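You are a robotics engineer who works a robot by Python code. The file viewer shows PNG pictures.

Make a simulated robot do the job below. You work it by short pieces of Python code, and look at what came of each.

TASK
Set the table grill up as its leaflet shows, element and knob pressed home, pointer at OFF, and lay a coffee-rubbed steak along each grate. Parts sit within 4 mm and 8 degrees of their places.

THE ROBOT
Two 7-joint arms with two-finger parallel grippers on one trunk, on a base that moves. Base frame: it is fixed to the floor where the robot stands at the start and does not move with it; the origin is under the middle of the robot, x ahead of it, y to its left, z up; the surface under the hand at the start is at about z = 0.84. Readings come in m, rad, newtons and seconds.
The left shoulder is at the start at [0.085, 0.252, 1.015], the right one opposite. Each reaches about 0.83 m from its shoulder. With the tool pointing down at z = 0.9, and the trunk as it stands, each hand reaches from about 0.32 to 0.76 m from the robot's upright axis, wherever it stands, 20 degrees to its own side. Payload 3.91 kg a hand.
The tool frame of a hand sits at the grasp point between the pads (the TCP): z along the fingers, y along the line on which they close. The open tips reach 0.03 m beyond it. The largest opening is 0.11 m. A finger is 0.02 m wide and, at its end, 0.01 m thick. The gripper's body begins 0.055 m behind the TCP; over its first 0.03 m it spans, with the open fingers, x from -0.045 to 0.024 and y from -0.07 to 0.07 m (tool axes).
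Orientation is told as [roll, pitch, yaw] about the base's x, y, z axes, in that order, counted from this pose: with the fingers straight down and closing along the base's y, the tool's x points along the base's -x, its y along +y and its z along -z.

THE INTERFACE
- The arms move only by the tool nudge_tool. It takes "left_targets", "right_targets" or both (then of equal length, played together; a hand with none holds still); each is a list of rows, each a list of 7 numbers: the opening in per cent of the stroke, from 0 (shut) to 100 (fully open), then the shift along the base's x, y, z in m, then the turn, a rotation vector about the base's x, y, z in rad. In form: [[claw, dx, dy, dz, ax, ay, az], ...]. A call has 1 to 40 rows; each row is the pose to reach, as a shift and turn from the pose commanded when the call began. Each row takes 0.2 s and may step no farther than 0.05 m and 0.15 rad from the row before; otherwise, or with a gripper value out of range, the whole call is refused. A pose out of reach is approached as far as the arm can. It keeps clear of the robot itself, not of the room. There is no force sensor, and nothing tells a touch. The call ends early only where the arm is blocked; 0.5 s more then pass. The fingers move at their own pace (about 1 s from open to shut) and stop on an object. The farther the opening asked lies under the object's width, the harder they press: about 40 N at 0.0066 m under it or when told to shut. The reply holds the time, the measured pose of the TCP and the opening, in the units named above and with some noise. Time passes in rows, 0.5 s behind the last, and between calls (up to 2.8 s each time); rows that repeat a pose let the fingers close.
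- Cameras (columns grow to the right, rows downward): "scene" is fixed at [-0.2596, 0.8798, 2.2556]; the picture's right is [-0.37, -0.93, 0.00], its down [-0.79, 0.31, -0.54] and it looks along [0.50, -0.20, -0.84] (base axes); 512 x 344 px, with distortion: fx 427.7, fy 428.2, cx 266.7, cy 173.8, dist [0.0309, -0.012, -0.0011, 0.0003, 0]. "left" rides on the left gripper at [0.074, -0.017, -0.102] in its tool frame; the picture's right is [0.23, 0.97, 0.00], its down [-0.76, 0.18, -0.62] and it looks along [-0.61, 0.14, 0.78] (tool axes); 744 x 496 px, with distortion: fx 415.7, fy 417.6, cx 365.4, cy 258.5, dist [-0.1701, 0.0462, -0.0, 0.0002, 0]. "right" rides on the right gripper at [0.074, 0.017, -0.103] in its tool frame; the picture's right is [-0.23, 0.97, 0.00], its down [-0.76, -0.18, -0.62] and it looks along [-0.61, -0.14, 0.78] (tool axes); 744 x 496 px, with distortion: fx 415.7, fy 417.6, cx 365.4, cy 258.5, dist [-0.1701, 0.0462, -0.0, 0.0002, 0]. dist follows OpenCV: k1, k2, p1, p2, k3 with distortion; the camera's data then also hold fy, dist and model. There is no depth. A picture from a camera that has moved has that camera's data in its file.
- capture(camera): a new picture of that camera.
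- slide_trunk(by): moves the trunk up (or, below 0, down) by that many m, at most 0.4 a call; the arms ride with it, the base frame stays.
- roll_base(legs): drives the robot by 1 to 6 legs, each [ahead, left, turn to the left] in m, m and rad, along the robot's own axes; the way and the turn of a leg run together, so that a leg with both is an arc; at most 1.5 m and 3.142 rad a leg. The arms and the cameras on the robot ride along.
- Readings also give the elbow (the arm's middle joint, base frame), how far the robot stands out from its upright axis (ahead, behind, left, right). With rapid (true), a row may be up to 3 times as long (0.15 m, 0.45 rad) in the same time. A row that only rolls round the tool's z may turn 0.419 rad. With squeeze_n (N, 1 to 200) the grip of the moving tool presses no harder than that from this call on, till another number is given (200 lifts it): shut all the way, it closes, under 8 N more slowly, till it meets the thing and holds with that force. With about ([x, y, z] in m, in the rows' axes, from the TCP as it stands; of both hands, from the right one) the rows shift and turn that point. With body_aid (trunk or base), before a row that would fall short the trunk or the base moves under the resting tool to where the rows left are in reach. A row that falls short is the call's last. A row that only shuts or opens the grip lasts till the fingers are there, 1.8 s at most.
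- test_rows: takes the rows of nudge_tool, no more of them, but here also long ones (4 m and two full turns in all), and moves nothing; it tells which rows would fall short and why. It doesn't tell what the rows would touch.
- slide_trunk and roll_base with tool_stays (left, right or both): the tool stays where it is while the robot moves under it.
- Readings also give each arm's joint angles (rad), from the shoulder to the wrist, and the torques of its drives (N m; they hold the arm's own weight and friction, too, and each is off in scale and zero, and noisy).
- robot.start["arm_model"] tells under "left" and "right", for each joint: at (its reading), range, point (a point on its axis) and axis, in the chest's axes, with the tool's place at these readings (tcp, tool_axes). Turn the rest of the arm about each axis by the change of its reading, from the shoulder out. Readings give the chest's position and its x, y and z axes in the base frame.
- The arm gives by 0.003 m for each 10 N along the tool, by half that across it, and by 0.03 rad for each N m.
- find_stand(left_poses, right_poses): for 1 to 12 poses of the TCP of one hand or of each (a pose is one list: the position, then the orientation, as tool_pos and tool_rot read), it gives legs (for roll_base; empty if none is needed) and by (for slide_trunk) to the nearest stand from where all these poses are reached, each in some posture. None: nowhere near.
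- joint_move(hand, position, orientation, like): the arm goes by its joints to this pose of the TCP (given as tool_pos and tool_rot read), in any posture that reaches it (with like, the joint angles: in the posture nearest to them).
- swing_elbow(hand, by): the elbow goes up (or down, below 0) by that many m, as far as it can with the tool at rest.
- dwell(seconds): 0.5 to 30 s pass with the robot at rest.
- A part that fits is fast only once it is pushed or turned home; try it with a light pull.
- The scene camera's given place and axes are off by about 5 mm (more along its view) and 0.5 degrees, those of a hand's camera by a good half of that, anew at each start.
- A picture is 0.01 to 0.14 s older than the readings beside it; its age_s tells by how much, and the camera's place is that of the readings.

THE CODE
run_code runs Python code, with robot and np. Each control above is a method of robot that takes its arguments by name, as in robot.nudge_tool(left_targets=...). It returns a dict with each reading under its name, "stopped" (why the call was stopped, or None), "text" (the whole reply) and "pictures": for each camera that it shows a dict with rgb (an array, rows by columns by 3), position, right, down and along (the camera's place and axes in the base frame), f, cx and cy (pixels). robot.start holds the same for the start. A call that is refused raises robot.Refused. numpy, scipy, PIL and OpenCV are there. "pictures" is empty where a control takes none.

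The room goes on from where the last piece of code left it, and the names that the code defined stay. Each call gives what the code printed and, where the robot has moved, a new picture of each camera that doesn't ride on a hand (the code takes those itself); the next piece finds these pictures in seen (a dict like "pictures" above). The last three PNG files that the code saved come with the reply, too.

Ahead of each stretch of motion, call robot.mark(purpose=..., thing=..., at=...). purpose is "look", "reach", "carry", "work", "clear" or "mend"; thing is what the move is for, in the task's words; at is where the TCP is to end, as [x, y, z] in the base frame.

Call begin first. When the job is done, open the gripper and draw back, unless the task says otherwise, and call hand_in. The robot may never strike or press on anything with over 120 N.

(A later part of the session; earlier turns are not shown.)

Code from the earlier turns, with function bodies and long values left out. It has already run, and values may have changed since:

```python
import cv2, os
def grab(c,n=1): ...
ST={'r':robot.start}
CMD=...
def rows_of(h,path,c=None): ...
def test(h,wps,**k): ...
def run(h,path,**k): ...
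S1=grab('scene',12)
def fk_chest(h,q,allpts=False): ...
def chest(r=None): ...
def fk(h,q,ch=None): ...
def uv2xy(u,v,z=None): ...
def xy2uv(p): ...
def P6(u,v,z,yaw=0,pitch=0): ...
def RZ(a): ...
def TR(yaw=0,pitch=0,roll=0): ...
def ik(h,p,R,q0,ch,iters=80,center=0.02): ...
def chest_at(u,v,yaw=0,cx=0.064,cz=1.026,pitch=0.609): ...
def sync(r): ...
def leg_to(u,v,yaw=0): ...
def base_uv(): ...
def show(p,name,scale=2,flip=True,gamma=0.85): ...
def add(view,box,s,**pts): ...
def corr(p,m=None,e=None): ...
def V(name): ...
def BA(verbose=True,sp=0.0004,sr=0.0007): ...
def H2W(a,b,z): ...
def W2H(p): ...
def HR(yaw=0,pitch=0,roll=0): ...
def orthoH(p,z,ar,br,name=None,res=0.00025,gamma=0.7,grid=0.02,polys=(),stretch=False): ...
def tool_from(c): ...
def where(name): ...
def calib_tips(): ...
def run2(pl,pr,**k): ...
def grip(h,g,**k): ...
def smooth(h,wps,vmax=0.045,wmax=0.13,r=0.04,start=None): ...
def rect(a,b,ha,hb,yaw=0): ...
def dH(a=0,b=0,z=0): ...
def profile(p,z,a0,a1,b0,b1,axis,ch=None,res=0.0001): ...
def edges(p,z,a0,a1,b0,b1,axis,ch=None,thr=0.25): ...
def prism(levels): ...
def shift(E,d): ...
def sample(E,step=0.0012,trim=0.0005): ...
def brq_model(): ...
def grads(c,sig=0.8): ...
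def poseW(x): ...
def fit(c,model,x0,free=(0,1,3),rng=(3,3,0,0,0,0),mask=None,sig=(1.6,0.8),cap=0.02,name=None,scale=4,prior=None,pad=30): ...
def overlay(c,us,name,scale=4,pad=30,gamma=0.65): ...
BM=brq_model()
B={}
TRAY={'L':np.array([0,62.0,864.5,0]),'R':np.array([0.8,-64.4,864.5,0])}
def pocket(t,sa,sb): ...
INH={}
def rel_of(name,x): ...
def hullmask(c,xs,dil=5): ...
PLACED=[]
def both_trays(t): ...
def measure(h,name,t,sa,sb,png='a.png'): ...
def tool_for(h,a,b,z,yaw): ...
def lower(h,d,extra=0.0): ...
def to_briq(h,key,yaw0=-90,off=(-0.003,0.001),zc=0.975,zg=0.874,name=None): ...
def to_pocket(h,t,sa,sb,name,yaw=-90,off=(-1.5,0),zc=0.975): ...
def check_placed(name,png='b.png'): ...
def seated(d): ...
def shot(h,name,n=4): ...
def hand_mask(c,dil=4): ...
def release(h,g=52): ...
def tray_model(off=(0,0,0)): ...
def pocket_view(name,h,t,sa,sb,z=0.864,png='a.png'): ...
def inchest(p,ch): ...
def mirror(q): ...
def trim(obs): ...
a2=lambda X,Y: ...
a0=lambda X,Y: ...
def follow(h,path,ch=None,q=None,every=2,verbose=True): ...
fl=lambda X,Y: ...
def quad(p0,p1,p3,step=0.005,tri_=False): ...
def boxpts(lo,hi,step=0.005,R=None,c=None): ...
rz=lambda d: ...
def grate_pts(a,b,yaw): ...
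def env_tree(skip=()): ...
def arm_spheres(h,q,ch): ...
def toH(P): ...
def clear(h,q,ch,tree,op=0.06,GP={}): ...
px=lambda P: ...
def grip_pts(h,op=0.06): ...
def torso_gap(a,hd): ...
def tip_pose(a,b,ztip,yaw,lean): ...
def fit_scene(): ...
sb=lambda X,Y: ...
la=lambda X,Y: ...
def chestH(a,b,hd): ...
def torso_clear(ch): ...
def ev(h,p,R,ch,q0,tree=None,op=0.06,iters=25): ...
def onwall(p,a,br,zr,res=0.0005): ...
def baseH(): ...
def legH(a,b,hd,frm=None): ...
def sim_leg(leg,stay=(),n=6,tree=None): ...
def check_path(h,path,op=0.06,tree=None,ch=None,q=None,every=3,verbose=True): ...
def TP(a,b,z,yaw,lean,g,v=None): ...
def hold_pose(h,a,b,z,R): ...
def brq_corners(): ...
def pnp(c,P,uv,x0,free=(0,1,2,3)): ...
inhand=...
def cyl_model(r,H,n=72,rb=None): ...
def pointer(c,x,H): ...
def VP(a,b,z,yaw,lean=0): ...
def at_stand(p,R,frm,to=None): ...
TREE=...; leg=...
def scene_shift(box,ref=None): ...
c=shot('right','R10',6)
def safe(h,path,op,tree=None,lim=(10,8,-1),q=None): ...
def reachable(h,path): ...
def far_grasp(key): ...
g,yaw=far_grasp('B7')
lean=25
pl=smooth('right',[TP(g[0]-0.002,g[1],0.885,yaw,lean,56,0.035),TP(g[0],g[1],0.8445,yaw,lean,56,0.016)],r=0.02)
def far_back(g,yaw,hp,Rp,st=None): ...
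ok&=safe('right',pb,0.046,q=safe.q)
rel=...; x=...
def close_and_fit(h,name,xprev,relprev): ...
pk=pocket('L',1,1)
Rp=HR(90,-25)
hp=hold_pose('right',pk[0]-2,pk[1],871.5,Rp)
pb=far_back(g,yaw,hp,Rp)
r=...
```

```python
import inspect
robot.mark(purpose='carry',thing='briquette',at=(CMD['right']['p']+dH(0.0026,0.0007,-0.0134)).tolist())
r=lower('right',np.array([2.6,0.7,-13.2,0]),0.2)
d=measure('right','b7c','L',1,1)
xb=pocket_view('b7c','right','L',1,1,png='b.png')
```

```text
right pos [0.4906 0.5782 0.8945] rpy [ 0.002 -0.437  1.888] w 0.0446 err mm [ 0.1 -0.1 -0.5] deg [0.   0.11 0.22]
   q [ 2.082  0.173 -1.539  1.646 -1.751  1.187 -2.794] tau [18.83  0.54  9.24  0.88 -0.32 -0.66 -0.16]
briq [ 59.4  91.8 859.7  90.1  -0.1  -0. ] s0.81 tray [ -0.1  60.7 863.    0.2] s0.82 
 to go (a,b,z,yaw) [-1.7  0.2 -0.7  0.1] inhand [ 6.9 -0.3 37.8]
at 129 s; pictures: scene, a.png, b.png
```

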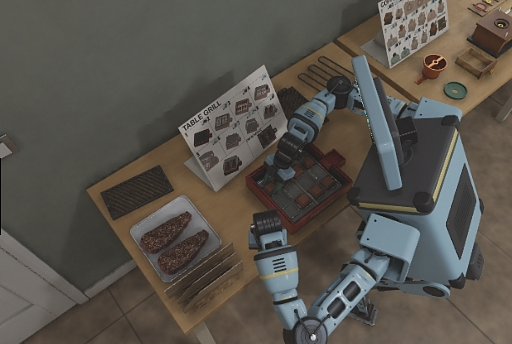

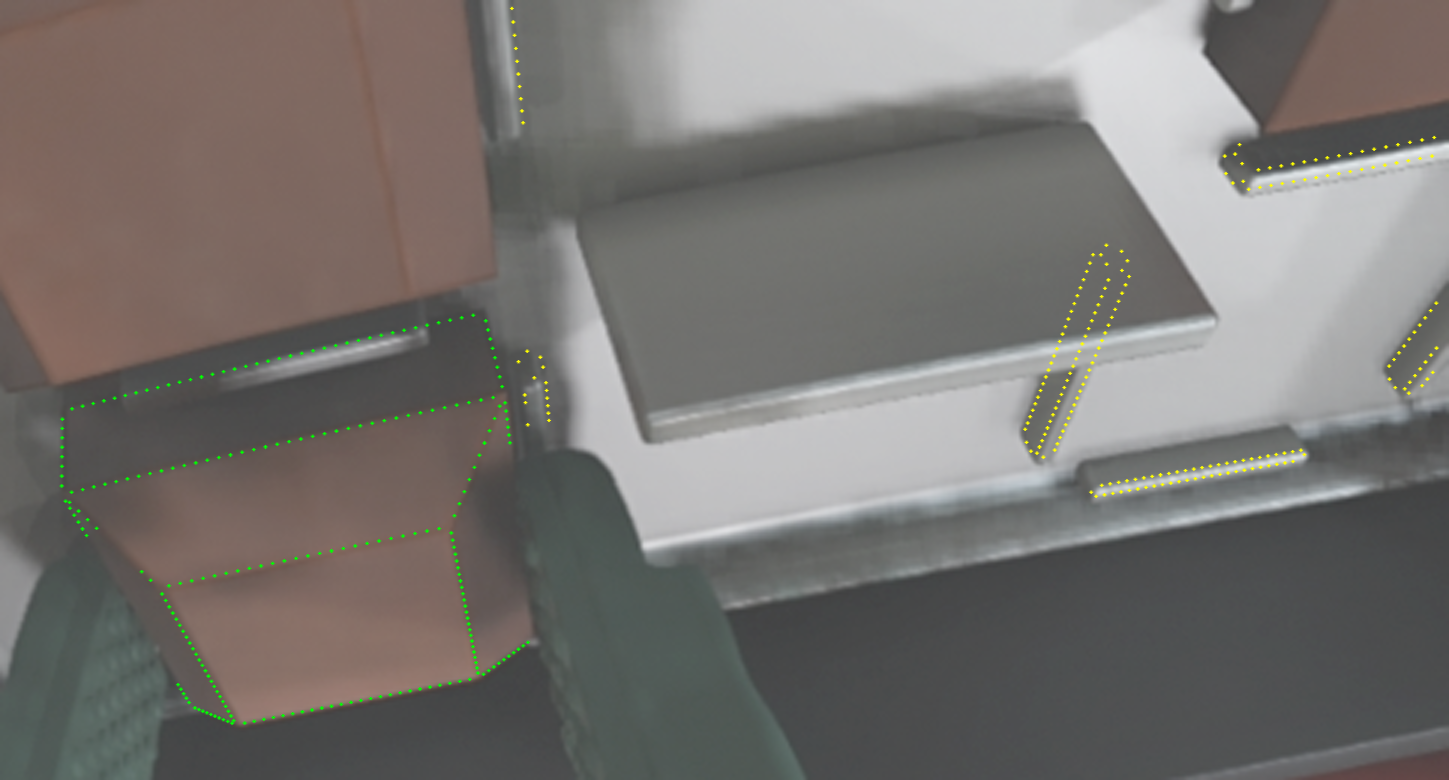

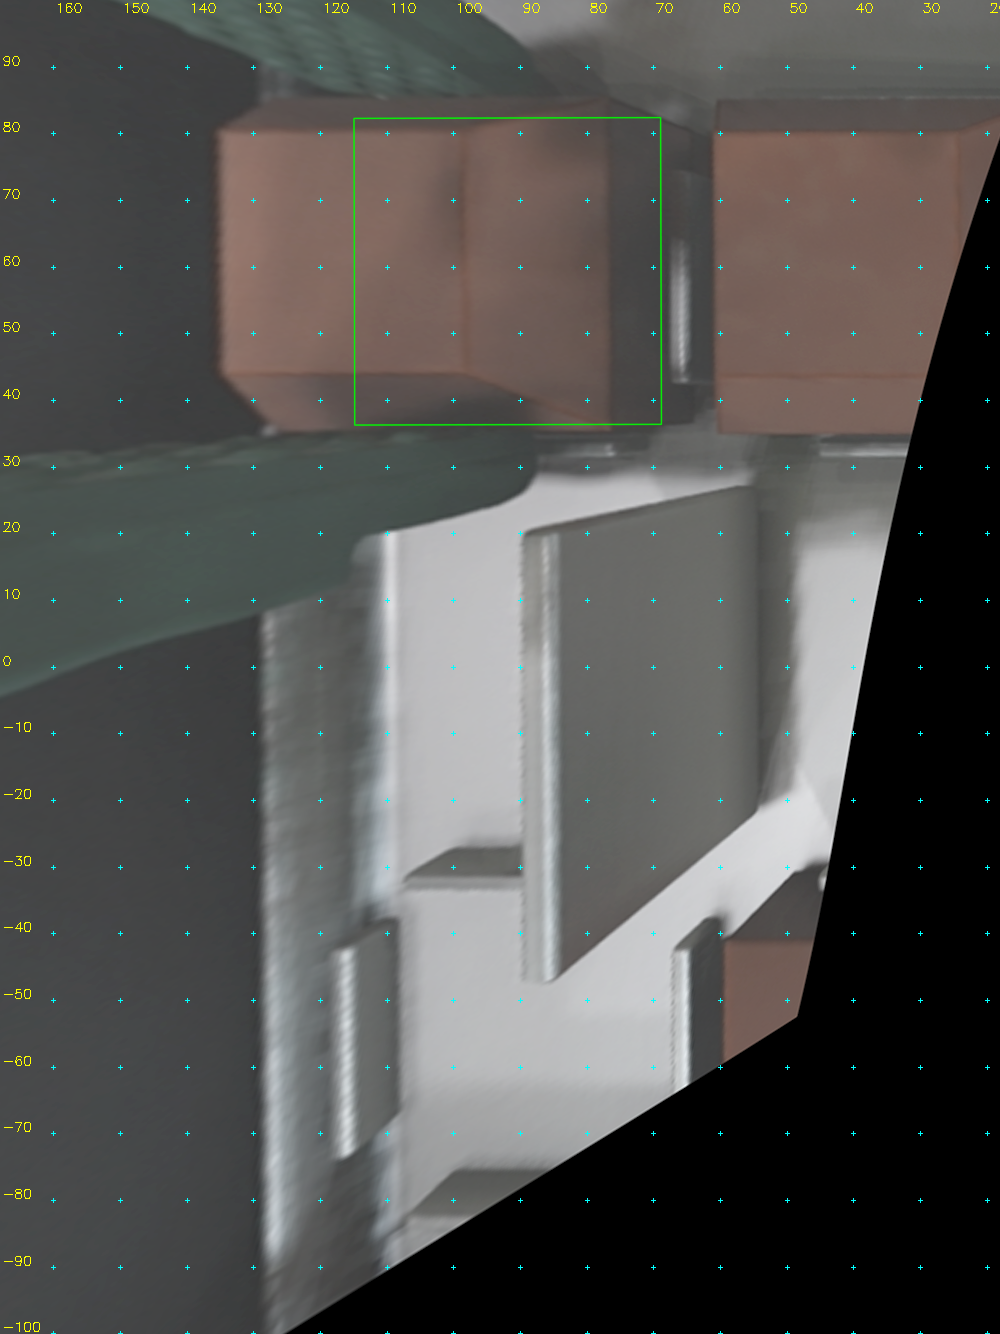

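```python
print(lean, RELB if 'RELB' in globals() else None)
g,yaw=far_grasp('B8'); print(g,yaw)
st=dict(p=CMD['right']['p']+[0,0,0.001],R=CMD['right']['R'],g=52)
path=smooth('right',[(st['p']+[0,0,0.07],None,52,0.035),TP(0.09,-0.13,0.95,62,lean,60),TP(0.27,-0.29,0.945,15,lean,62),TP(g[0]-0.02,g[1]-0.01,0.905,yaw,lean,62),TP(g[0],g[1],0.875,yaw,lean,62,0.03)],r=0.04,start=st)
print(len(path)); ok=safe('right',path,0.068)
p2=[TP(g[0],g[1],z,yaw,lean,62) for z in (0.86,0.8445)]
safe('right',p2,0.068,q=safe.q)
print(reachable('right',path))
```

```text
25 None
[ 0.4747 -0.2154] 6.434492348154045
20
safe {'arm': (23, 'leaflet', 19), 'body': (33, 'leaflet', 19), 'fing': (9, 'housing', 0), 'self': 97, 'm': 0.21, 'err': 0}
safe {'arm': (23, 'leaflet', 0), 'body': (37, 'leaflet', 0), 'fing': (42, 'leaflet', 1), 'self': 295, 'm': 0.61, 'err': 0}
True
at 129 s; pictures: scene
```

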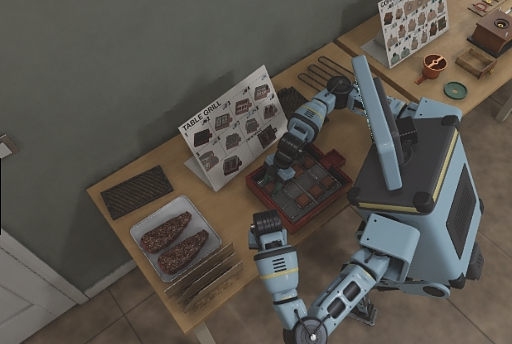

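```python
release('right'); PLACED.append(np.array([58.5,92.0,860,0]))
g,yaw=far_grasp('B8')
path=smooth('right',[(CMD['right']['p']+[0,0,0.07],None,52,0.035),TP(0.09,-0.13,0.95,62,lean,60),TP(0.27,-0.29,0.945,15,lean,62),TP(g[0]-0.02,g[1]-0.01,0.905,yaw,lean,62),TP(g[0],g[1],0.875,yaw,lean,62,0.03)],r=0.04)
if safe('right',path,0.068):
    robot.mark(purpose='reach',thing='briquette',at=TP(g[0],g[1],0.8445,yaw,lean,62)[0].tolist())
    run('right',path)
    shot('right','b8h',4); where('b8h')
    x=fit(V('b8h'),BM,B['B8'],free=(0,1,2,3),rng=(5,5,0,3,0,0),name='a.png'); print(np.round(x,1),fit.score)
    show(V('b8h'),'b.png')
```

```text
right pos [0.4905 0.5779 0.8967] rpy [ 0.002 -0.437  1.888] w 0.0569 err mm [-0.  -0.4  0.7] deg [0.   0.11 0.22]
   q [ 2.084  0.173 -1.538  1.646 -1.749  1.187 -2.794] tau [19.19  0.    8.99  0.96 -0.26 -0.65 -0.16]
safe {'arm': (23, 'leaflet', 19), 'body': (33, 'leaflet', 19), 'fing': (9, 'housing', 0), 'self': 97, 'm': 0.21, 'err': 0}
right pos [0.9679 0.4151 0.9063] rpy [ 0.    -0.436  0.428] w 0.0679 err mm [ 0.2 -1.9  0.1] deg [-0.01  0.02  0.09]
   q [ 2.105  0.571 -1.501  0.946 -1.901  1.274 -2.424] tau [22.48  0.87  6.73  1.   -0.44 -0.69 -0.12]
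b8h tool(cam) H [ 461.6 -220.4  907.1] rpy [ -0.1  -25.08   6.73] minus reading [-0.1 -1.7  0.8] minus cmd [-0.5 -3.5  0.9]
[ 471.6 -217.2  840.8    6.7    0.     0. ] 0.6744120136427442
at 134 s; pictures: scene, a.png, b.png
```

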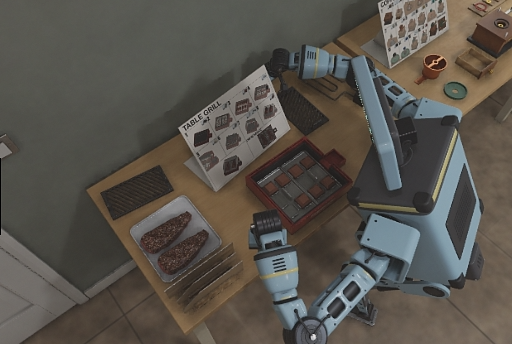

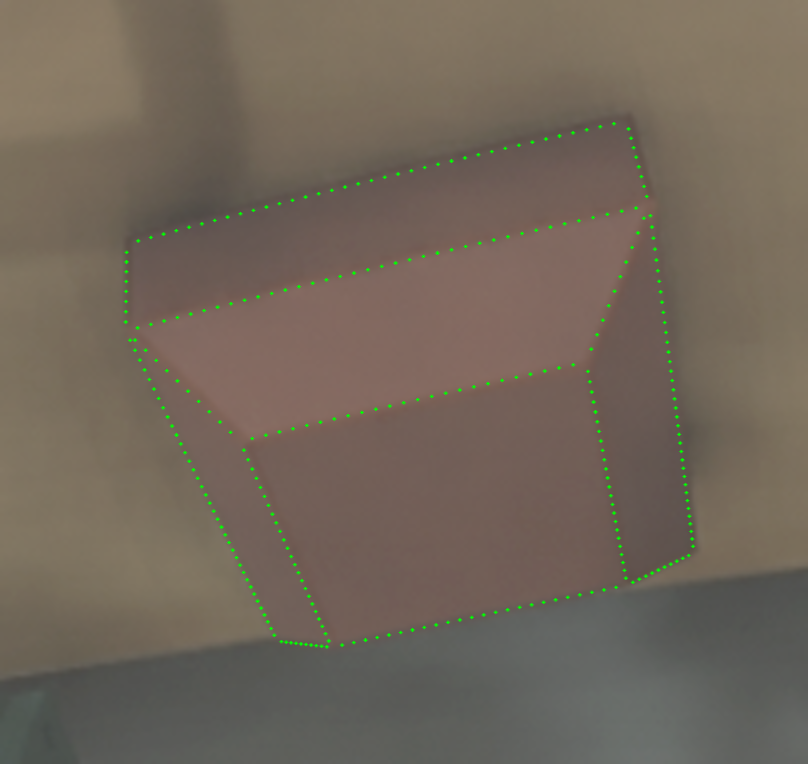

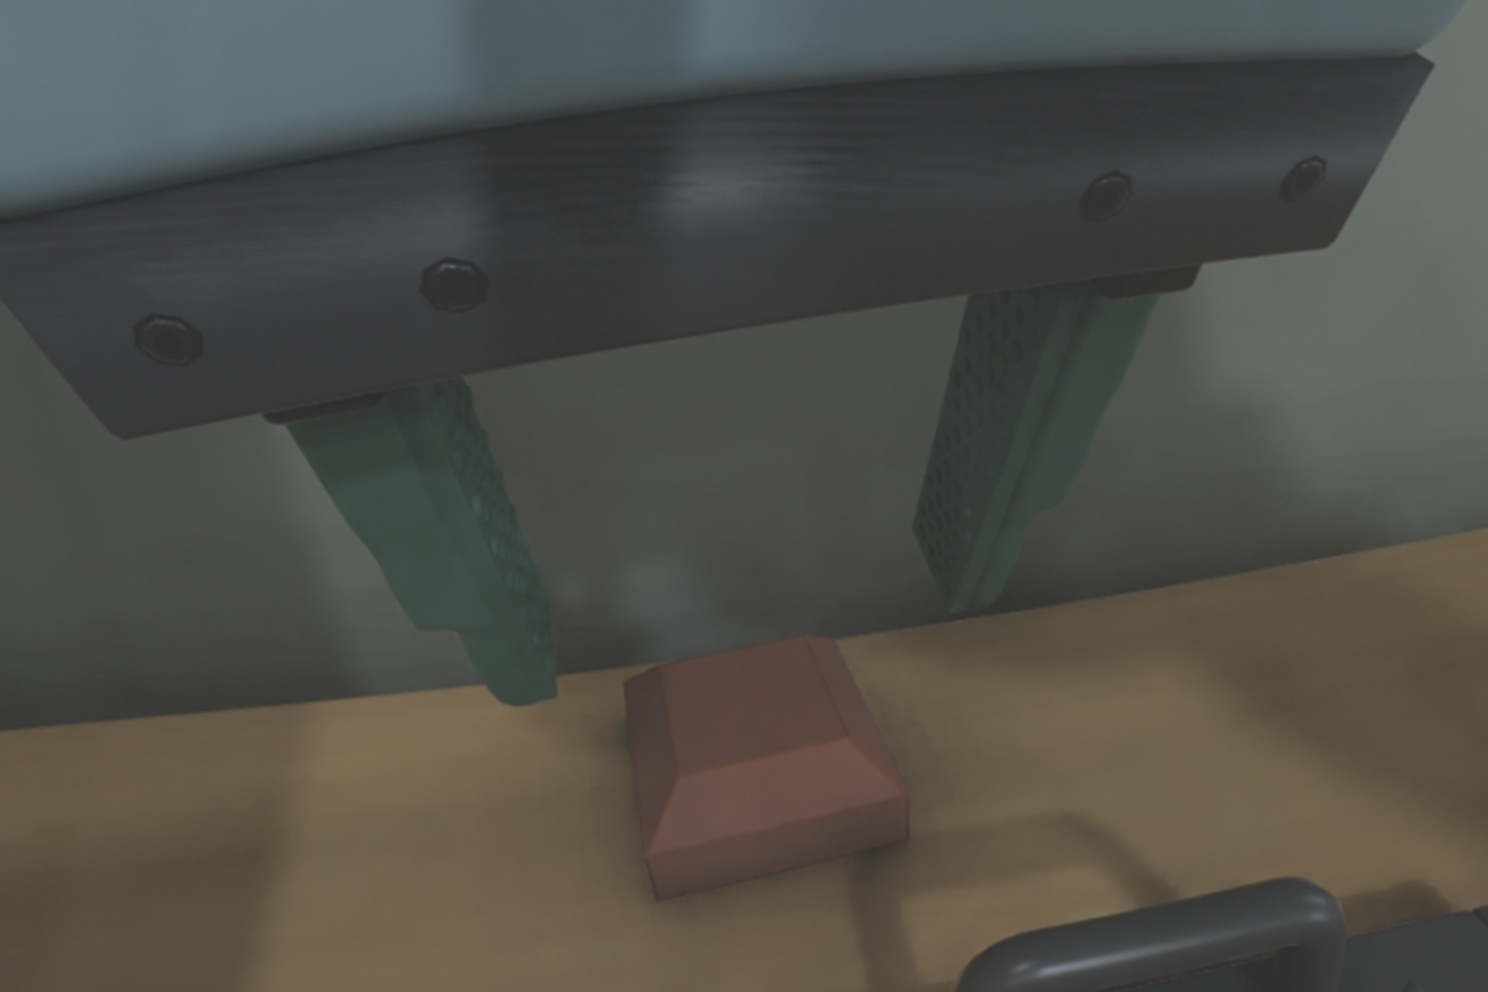

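```python
B['B8']=x.copy(); g=np.array([0.4745,-0.2140]); yaw=6.5
path=smooth('right',[TP(g[0],g[1],0.862,yaw,lean,62,0.02),TP(g[0],g[1],0.8445,yaw,lean,62,0.012)],r=0.005)
if safe('right',path,0.068):
    run('right',path)
    r=close_and_fit('right','b8g',x,INH['right']); where('b8g'); show(V('b8g'),'b.png')
```

```text
safe {'arm': (22, 'leaflet', 0), 'body': (35, 'leaflet', 0), 'fing': (41, 'leaflet', 2), 'self': 295, 'm': 0.59, 'err': 0}
right pos [0.966  0.4191 0.8758] rpy [ 0.    -0.438  0.431] w 0.0679 err mm [-1.1  0.8  0.1] deg [ 0.04 -0.09  0.19]
   q [ 2.058  0.564 -1.511  0.948 -1.92   1.223 -2.402] tau [22.57  1.38  6.82  1.43 -0.41 -0.56 -0.11]
right pos [0.966  0.4189 0.8758] rpy [-0.002 -0.438  0.431] w 0.045 err mm [-1.1  0.6  0.1] deg [-0.05 -0.13  0.15]
   q [ 2.058  0.564 -1.511  0.949 -1.922  1.225 -2.4  ] tau [22.47  0.54  6.62  0.8  -0.36 -0.52 -0.12]
in hand [ 3.9 -0.7 39.2] 0.65
b8g tool(cam) H [ 461.2 -214.1  876.9] rpy [  0.03 -25.18   6.72] minus reading [0.1 0.4 1.1] minus cmd [-0.7  1.3  1.2]
at 136 s; pictures: scene, b.png
```

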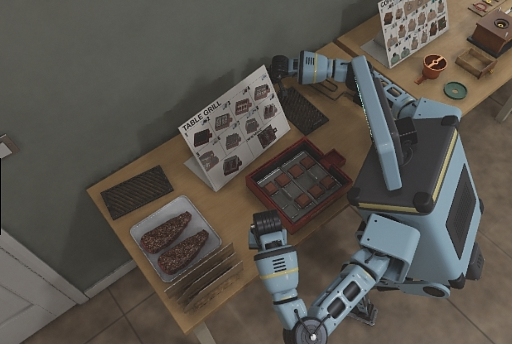

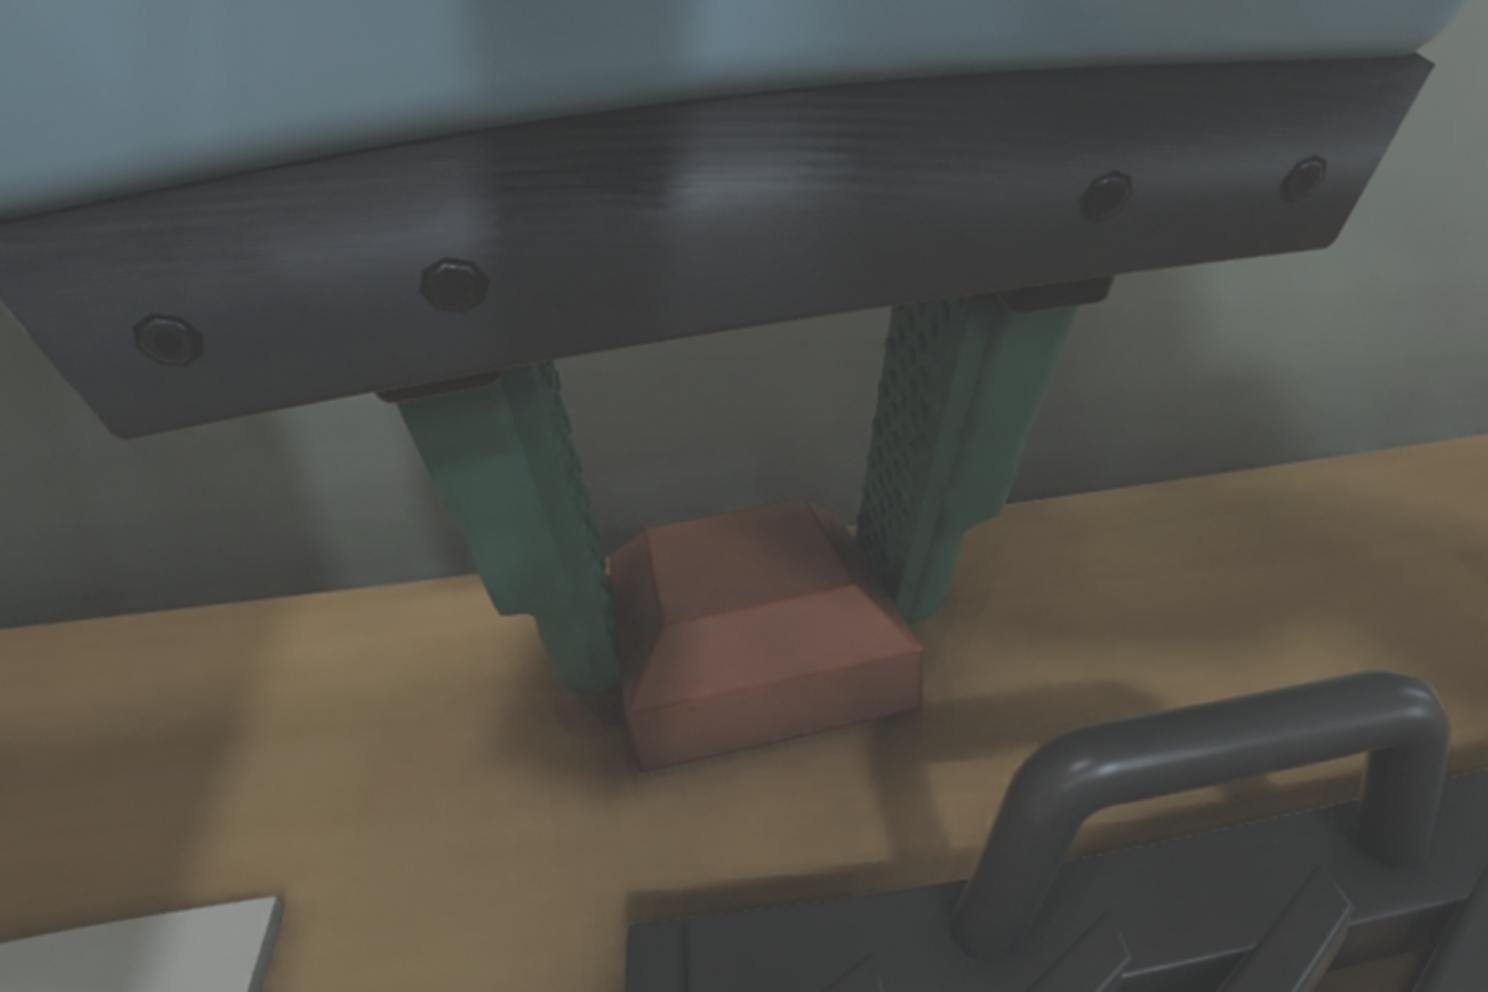

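```python
Rp=HR(90,-25); pk=pocket('L',-1,1); print(pk)
hp=hold_pose('right',pk[0]+1.0,pk[1]-1.0,873,Rp)
path=smooth('right',[TP(g[0],g[1],0.905,yaw,lean,0,0.03),TP(0.27,-0.29,0.945,15,lean,0),TP(0.06,-0.12,0.95,62,lean,0),(hp+[0,0,0.072],Rp,0),(hp+[0,0,0.01],None,0,0.03),(hp,None,0,0.01)],r=0.04)
if safe('right',path,0.046) and reachable('right',path):
    print(np.round(safe.q,2))
    # distance to the left hand
    print(min(np.linalg.norm(p[0]-CMD['left']['p']) for p in path))
    robot.mark(purpose='carry',thing='briquette',at=(hp-[0,0,0.013]).tolist())
    run('right',path)
    d=measure('right','b8a','L',-1,1); xb=pocket_view('b8a','right','L',-1,1,png='b.png')
```

```text
[-57.9  93. ]
safe {'arm': (22, 'leaflet', 0), 'body': (32, 'leaflet', 0), 'fing': (13, 'tabs', 21), 'self': 69, 'm': 0.17, 'err': 0}
[ 2.22  0.05 -1.62  1.88 -1.79  1.17 -2.4 ]
0.24015812173170953
right pos [0.3821 0.5378 0.9126] rpy [-0.001 -0.435  1.889] w 0.045 err mm [0.1 0.1 2.4] deg [-0.06 -0.07  0.21]
   q [ 2.138  0.051 -1.55   1.876 -1.834  1.25  -2.421] tau [15.94  0.12  9.35  0.17 -0.43 -0.6  -0.17]
briq [-55.3  90.9 877.7  90.2  -0.2   0.1] s0.76 tray [  1.4  61.  867.1   1.1] s0.68 
 to go (a,b,z,yaw) [ -1.7   0.  -14.6   0.9] inhand [ 4.7 -0.4 37.5]
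at 141 s; pictures: scene, a.png, b.png
```

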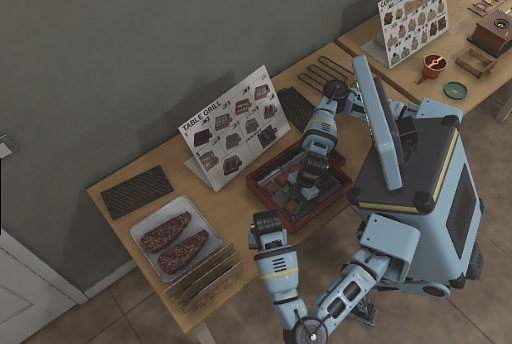

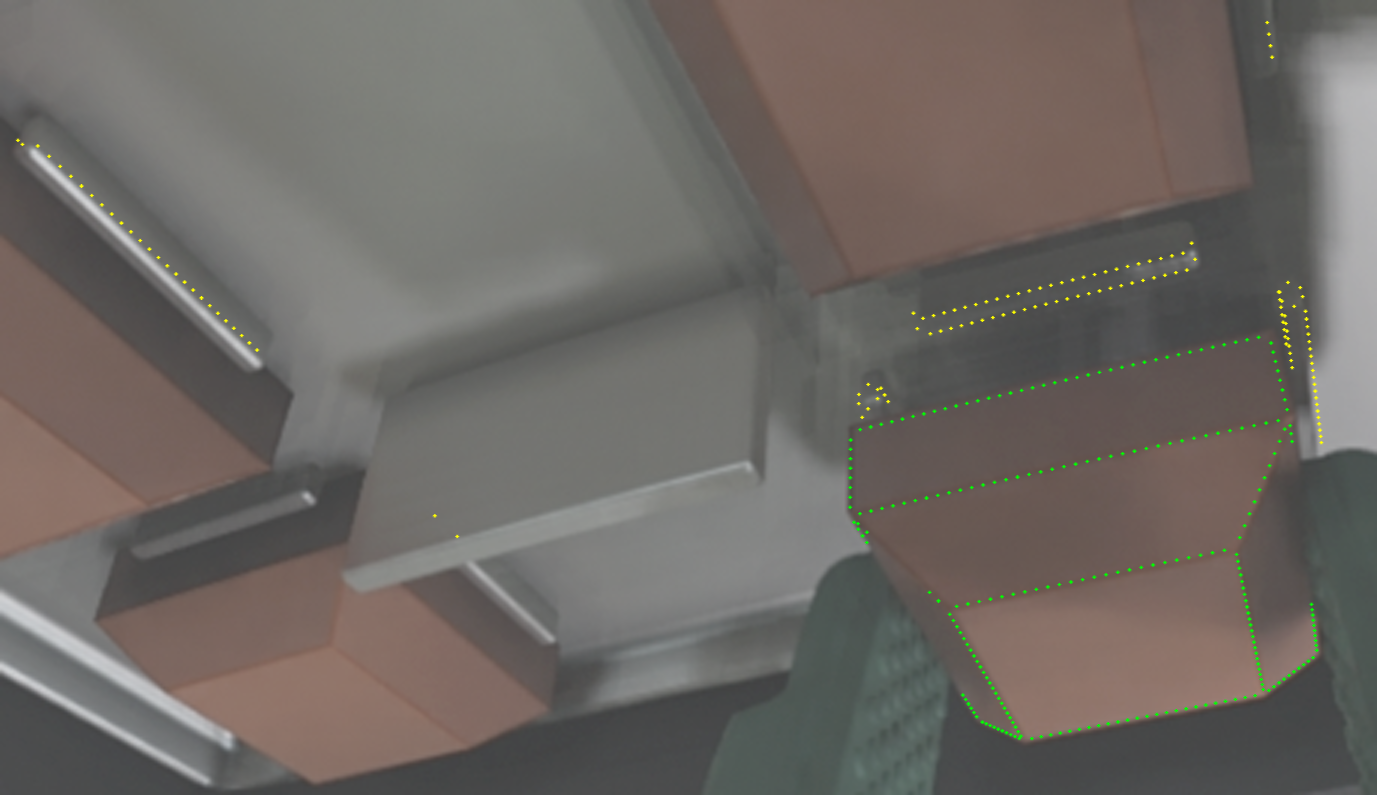

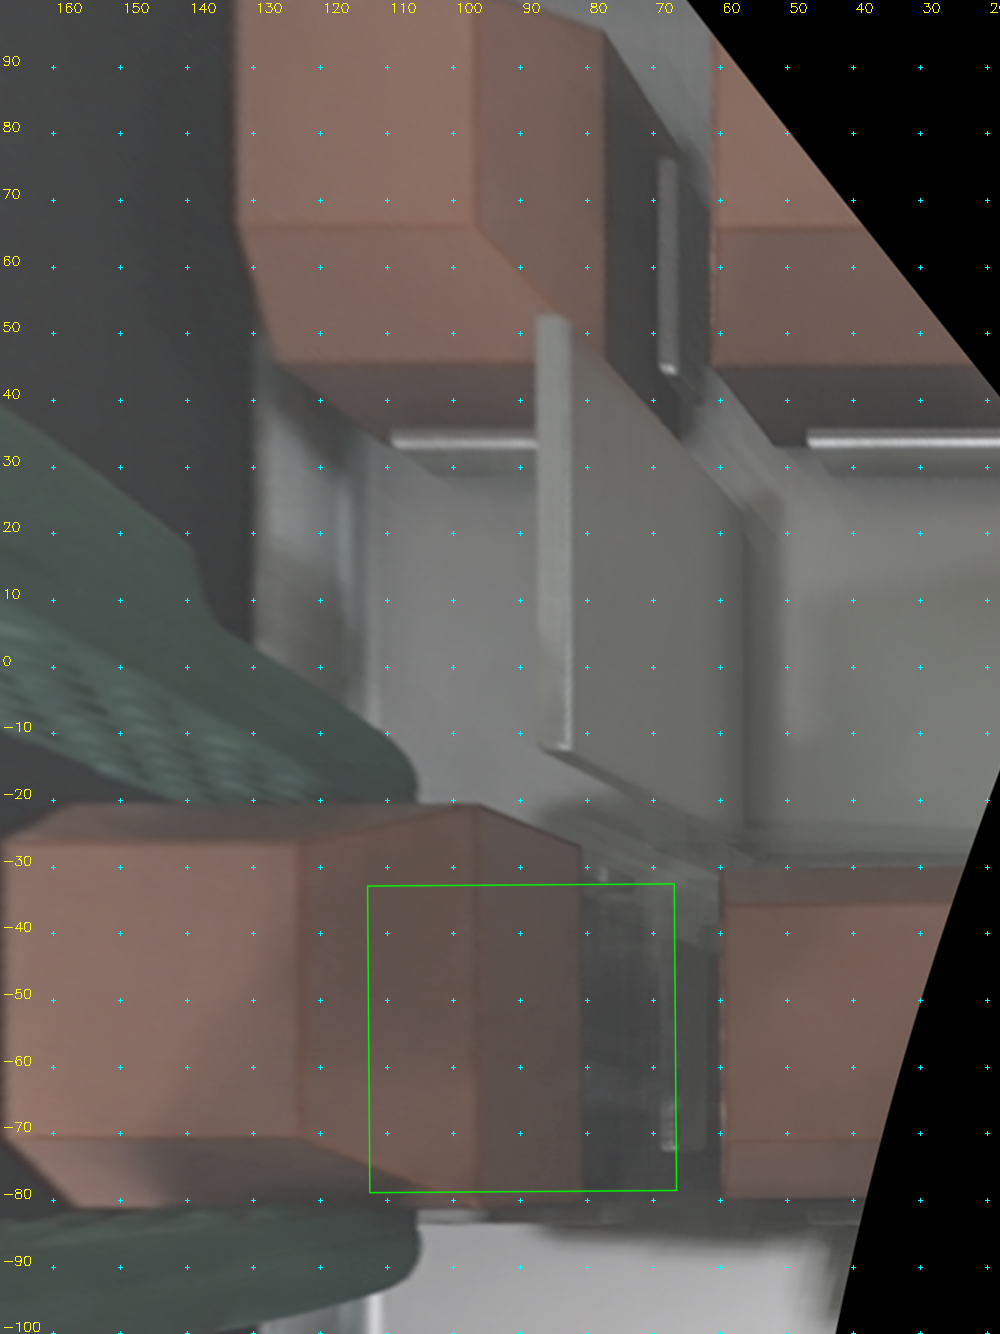

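```python
c=V('b8a'); where('b8a'); print(W2H(c['position']))
check_placed('b8a','a.png')
for z in (0.864,0.866,0.868):
    print(z,'rib b',edges(c,z,-0.070,-0.064,0.055,0.08,1),'far rib b',edges(c,z,0.05,0.07,0.055,0.08,1),'rib a far',edges(c,z,0.02,0.045,0.095,0.105,0),'near',edges(c,z,-0.09,-0.075,0.09,0.10,0))
xb=pocket_view('b8a','right','L',-1,1,z=0.8665,png='b.png')
```

```text
b8a tool(cam) H [-55.8  79.3 913.6] rpy [ -0.22 -25.07  90.27] minus reading [1.7 0.2 1. ] minus cmd [1.8 0.3 3.5]
[-0.0712 -0.0279  0.9736]
placed [58.5 92. ] -> [ 59.4  91.7 861.3  -0.3  -0.7   0.4] s0.87 298
0.864 rib b [(-64.4, -0.08), (-65.2, -0.09), (-67.0, 0.2), (-68.3, -0.05), (-69.6, -0.05)] far rib b [(66.3, 0.34), (65.1, -0.11)] rib a far [(35.7, -2.08), (34.2, -4.53), (32.8, 4.96)] near [(-83.5, -6.89)]
0.866 rib b [(-64.5, -0.09), (-65.3, -0.08), (-67.1, 0.2), (-68.4, -0.06), (-69.6, -0.05)] far rib b [(67.8, 0.11), (63.8, 0.24), (62.6, -0.07)] rib a far [(43.7, 1.35), (33.7, -2.06), (32.3, -4.47), (30.9, 4.94)] near [(-81.3, -2.4), (-83.4, -6.33)]
0.868 rib b [(-64.5, -0.09), (-65.4, -0.07), (-67.2, 0.21), (-68.4, -0.05)] far rib b [(66.7, 0.06), (65.2, 0.11), (62.5, -0.04), (61.3, 0.14), (60.2, -0.05), (57.3, -0.04), (55.0, 0.04)] rib a far [(41.6, 1.34), (31.7, -1.89), (30.4, -4.0), (29.0, 4.24)] near [(-81.1, -3.42), (-83.2, -5.6)]
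at 141 s; pictures: a.png, b.png
```

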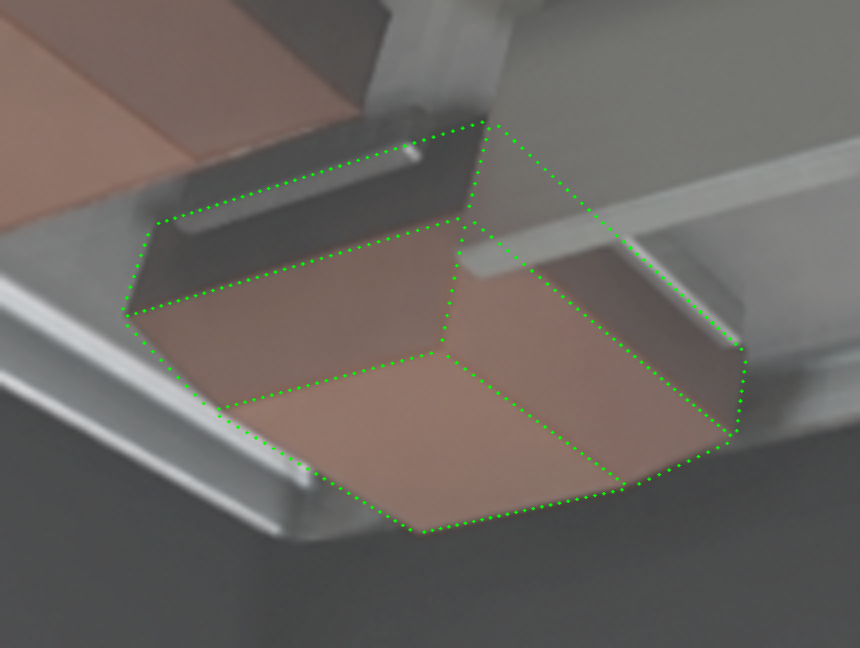

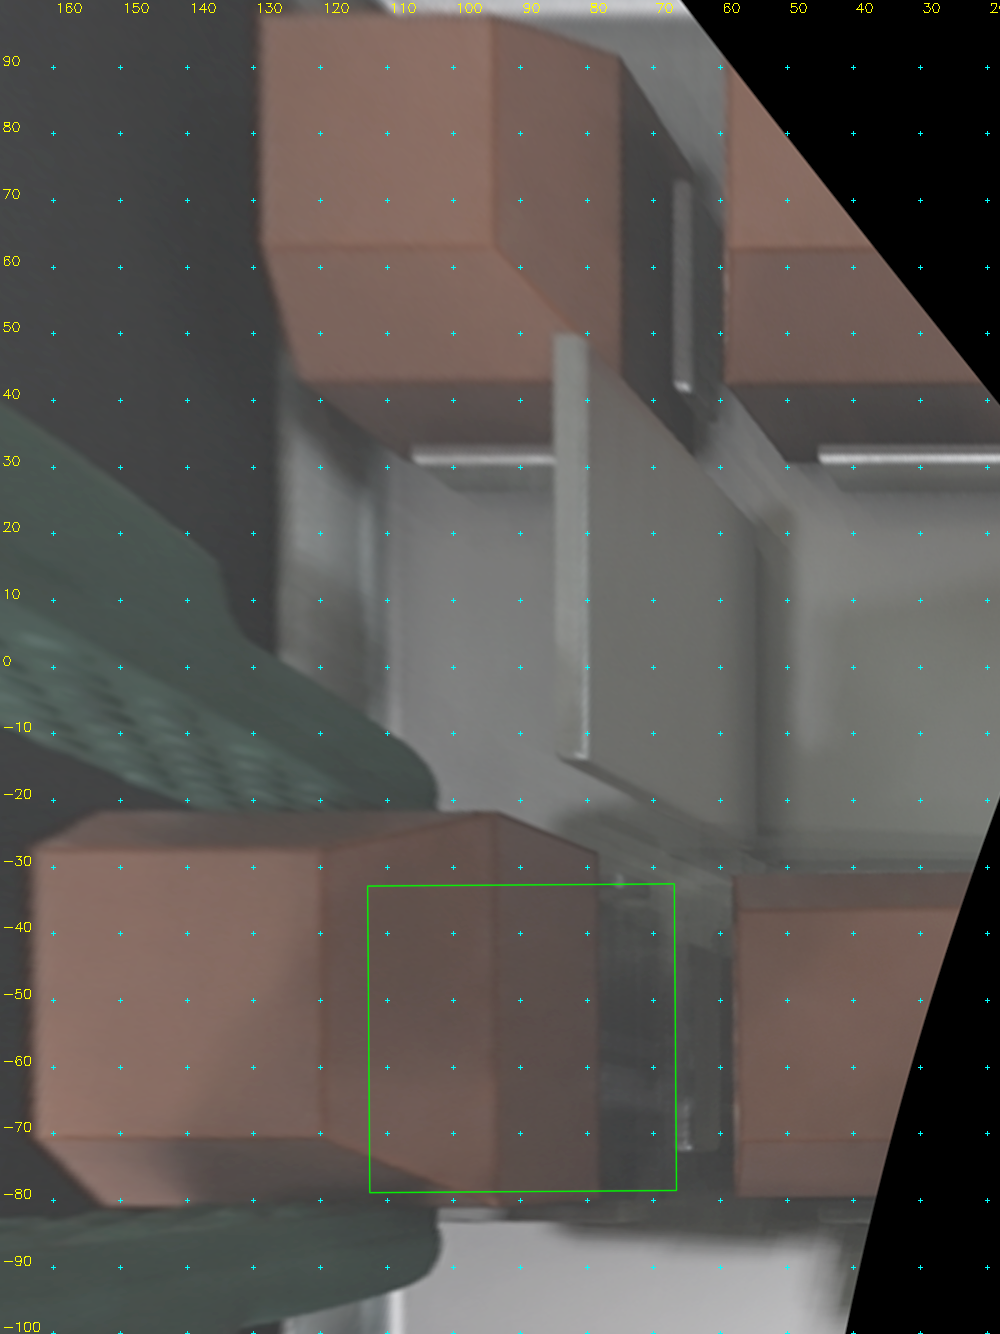

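```python
r=lower('right',np.array([-1.4,0.9,-14.6,0]),0.2)
d=measure('right','b8b','L',-1,1); check_placed('b8b','b.png')
```

```text
right pos [0.3806 0.538  0.9006] rpy [-0.001 -0.438  1.89 ] w 0.045 err mm [ 0.2 -0.1  5.2] deg [ 0.11 -0.02  0.26]
   q [ 2.133  0.047 -1.583  1.878 -1.854  1.222 -2.41 ] tau [13.91 -0.38  6.45  0.3  -0.01 -0.31 -0.13]
briq [-56.7  90.3 865.3  89.8  -0.2  -0. ] s0.76 tray [  3.3  63.7 865.8  -0.5] s0.84 
 to go (a,b,z,yaw) [ 2.4  4.9 -3.6 -0.3] inhand [ 4.9 -0.3 36.4]
placed [-57.9  31. ] -> [-55.9  30.9 859.2   0.7   0.4   0.7] s0.75 165
placed [58.5 92. ] -> [ 59.8  91.6 860.7  -0.3   0.   -0.1] s0.85 298
at 142 s; pictures: scene, a.png, b.png
```

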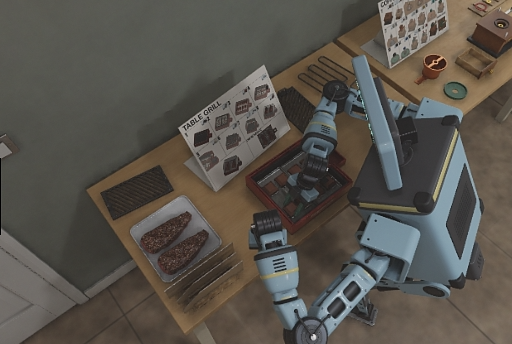

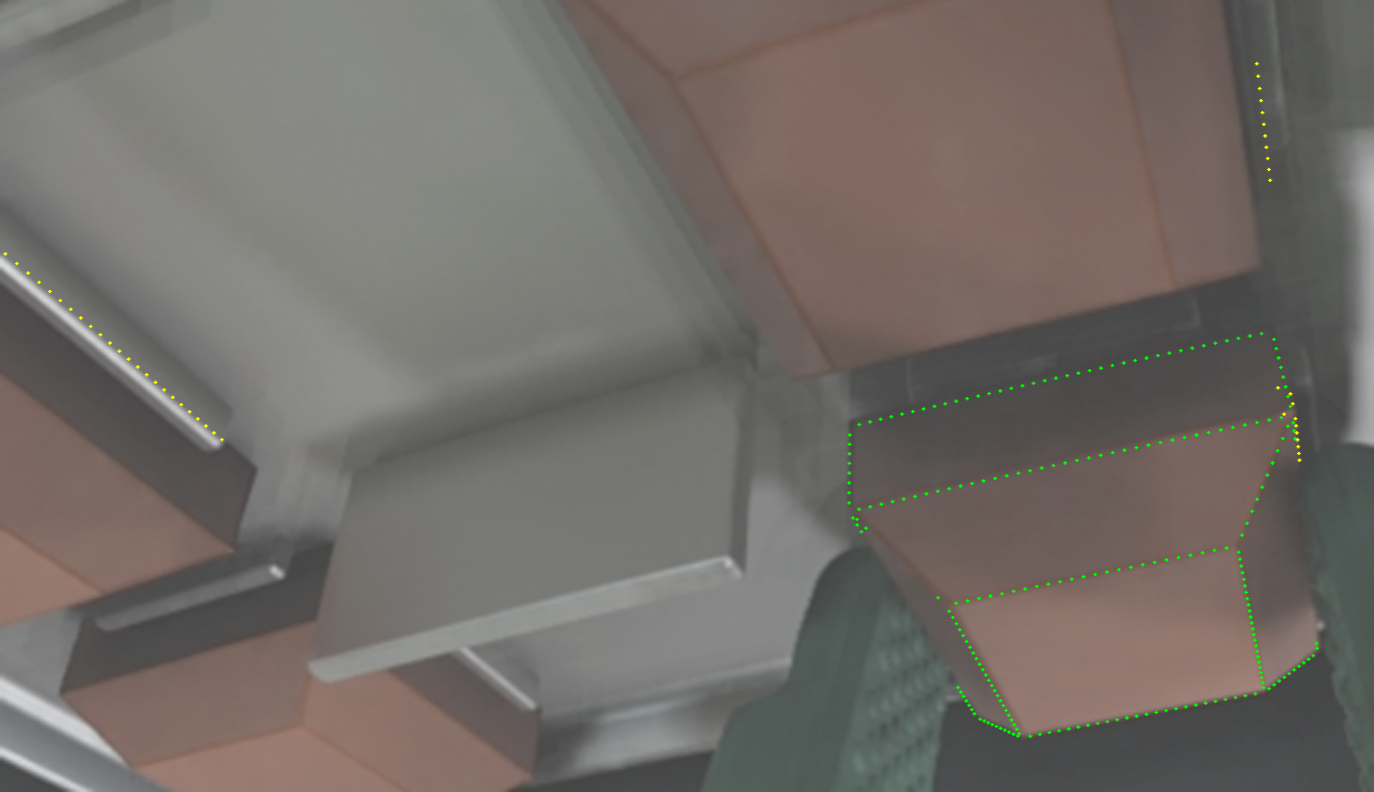

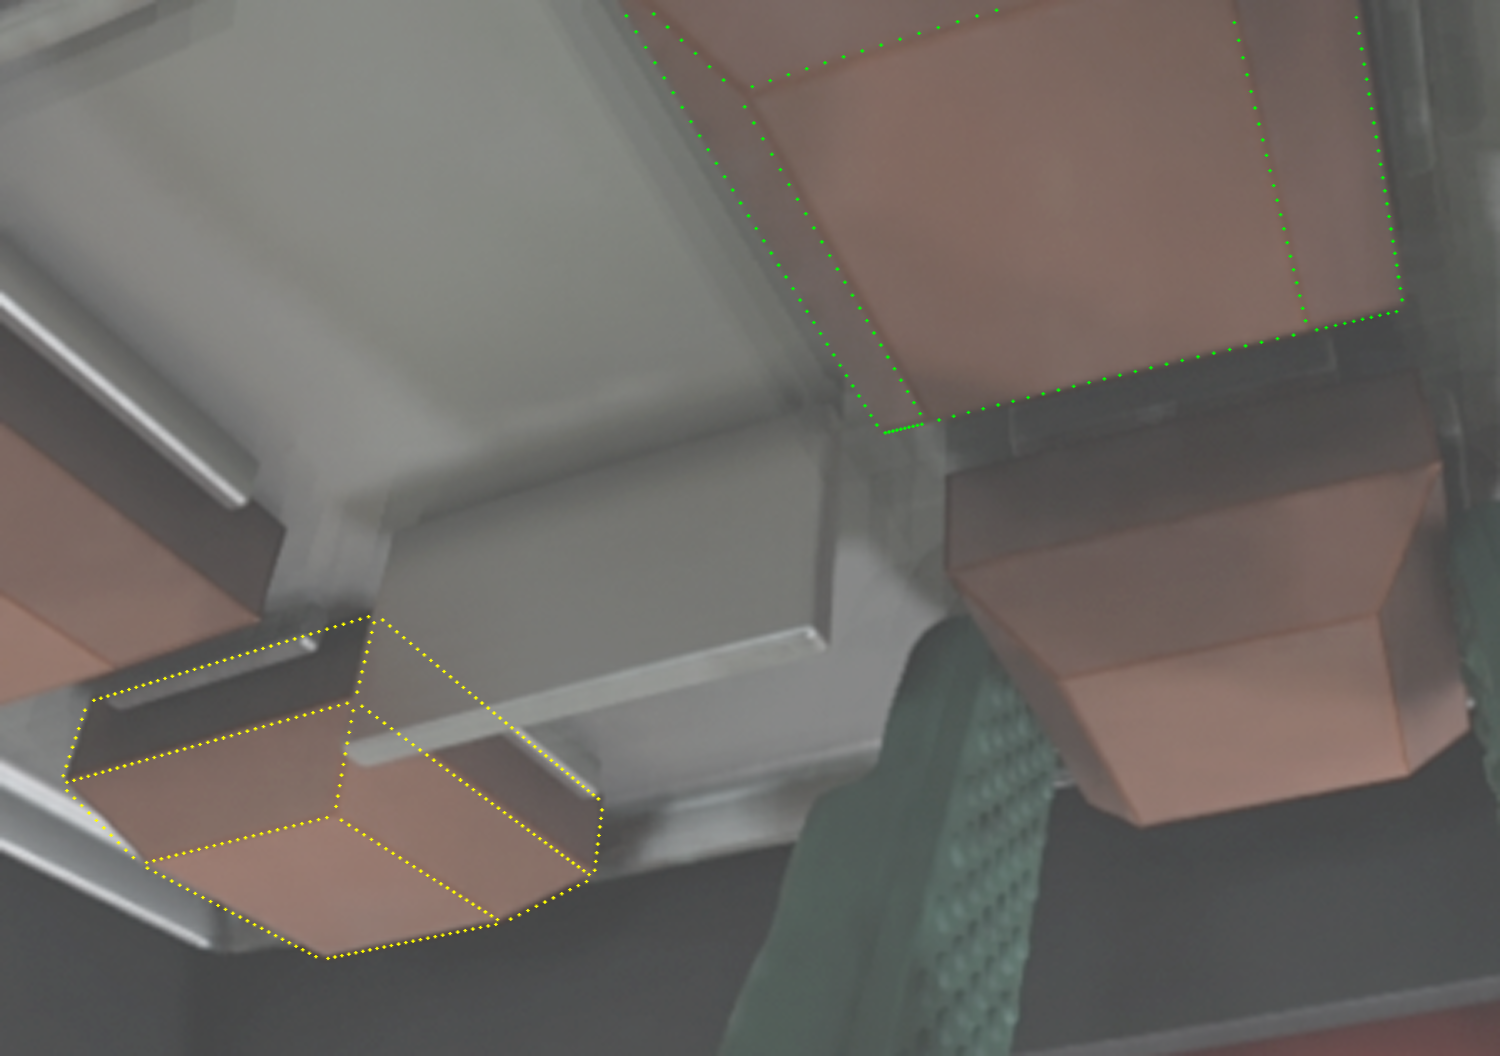

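```python
c=V('b8b'); where('b8b')
xb,_=inhand('b8b',INH['right'])
orthoH(c,0.8652,(-0.095,-0.02),(0.05,0.125),'a.png',res=0.00007,grid=0.01,polys=[rect(xb[0]/1000,xb[1]/1000,.023,.023,xb[3])],gamma=0.6,stretch=True)
orthoH(c,0.8652,(0.02,0.095),(0.05,0.125),'b.png',res=0.0001,grid=0.01,polys=[rect(.0598,.0916,.023,.023,0)],gamma=0.6)
```

```text
b8b tool(cam) H [-57.1  79.2 900.4] rpy [ -0.18 -25.19  90.19] minus reading [ 1.7 -0.5 -0.2] minus cmd [ 1.8 -0.7  5. ]
Traceback (most recent call last):
  File "code95", line 4, in <module>
    orthoH(c,0.8652,(-0.095,-0.02),(0.05,0.125),'a.png',res=0.00007,grid=0.01,polys=[rect(xb[0]/1000,xb[1]/1000,.023,.023,xb[3])],gamma=0.6,stretch=True)
    ~~~~~~^^^^^^^^^^^^^^^^^^^^^^^^^^^^^^^^^^^^^^^^^^^^^^^^^^^^^^^^^^^^^^^^^^^^^^^^^^^^^^^^^^^^^^^^^^^^^^^^^^^^^^^^^^^^^^^^^^^^^^^^^^^^^^^^^^^^^^^^^^^^^^^
  File "code16", line 14, in orthoH
    if stretch: f=np.clip((f-stretch[0])/(stretch[1]-stretch[0]),0,1)
                             ~~~~~~~^^^
TypeError: 'bool' object is not subscriptable
at 142 s; pictures: none, as the robot has not moved
```

```python
orthoH(c,0.8652,(-0.095,-0.02),(0.05,0.125),'a.png',res=0.00007,grid=0.01,polys=[rect(xb[0]/1000,xb[1]/1000,.023,.023,xb[3])],gamma=0.8,stretch=(0.08,0.4))
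orthoH(c,0.8652,(0.02,0.095),(0.05,0.125),'b.png',res=0.0001,grid=0.01,polys=[rect(.0598,.0916,.023,.023,0)],gamma=0.6);
```

```text
at 142 s; pictures: a.png, b.png
```

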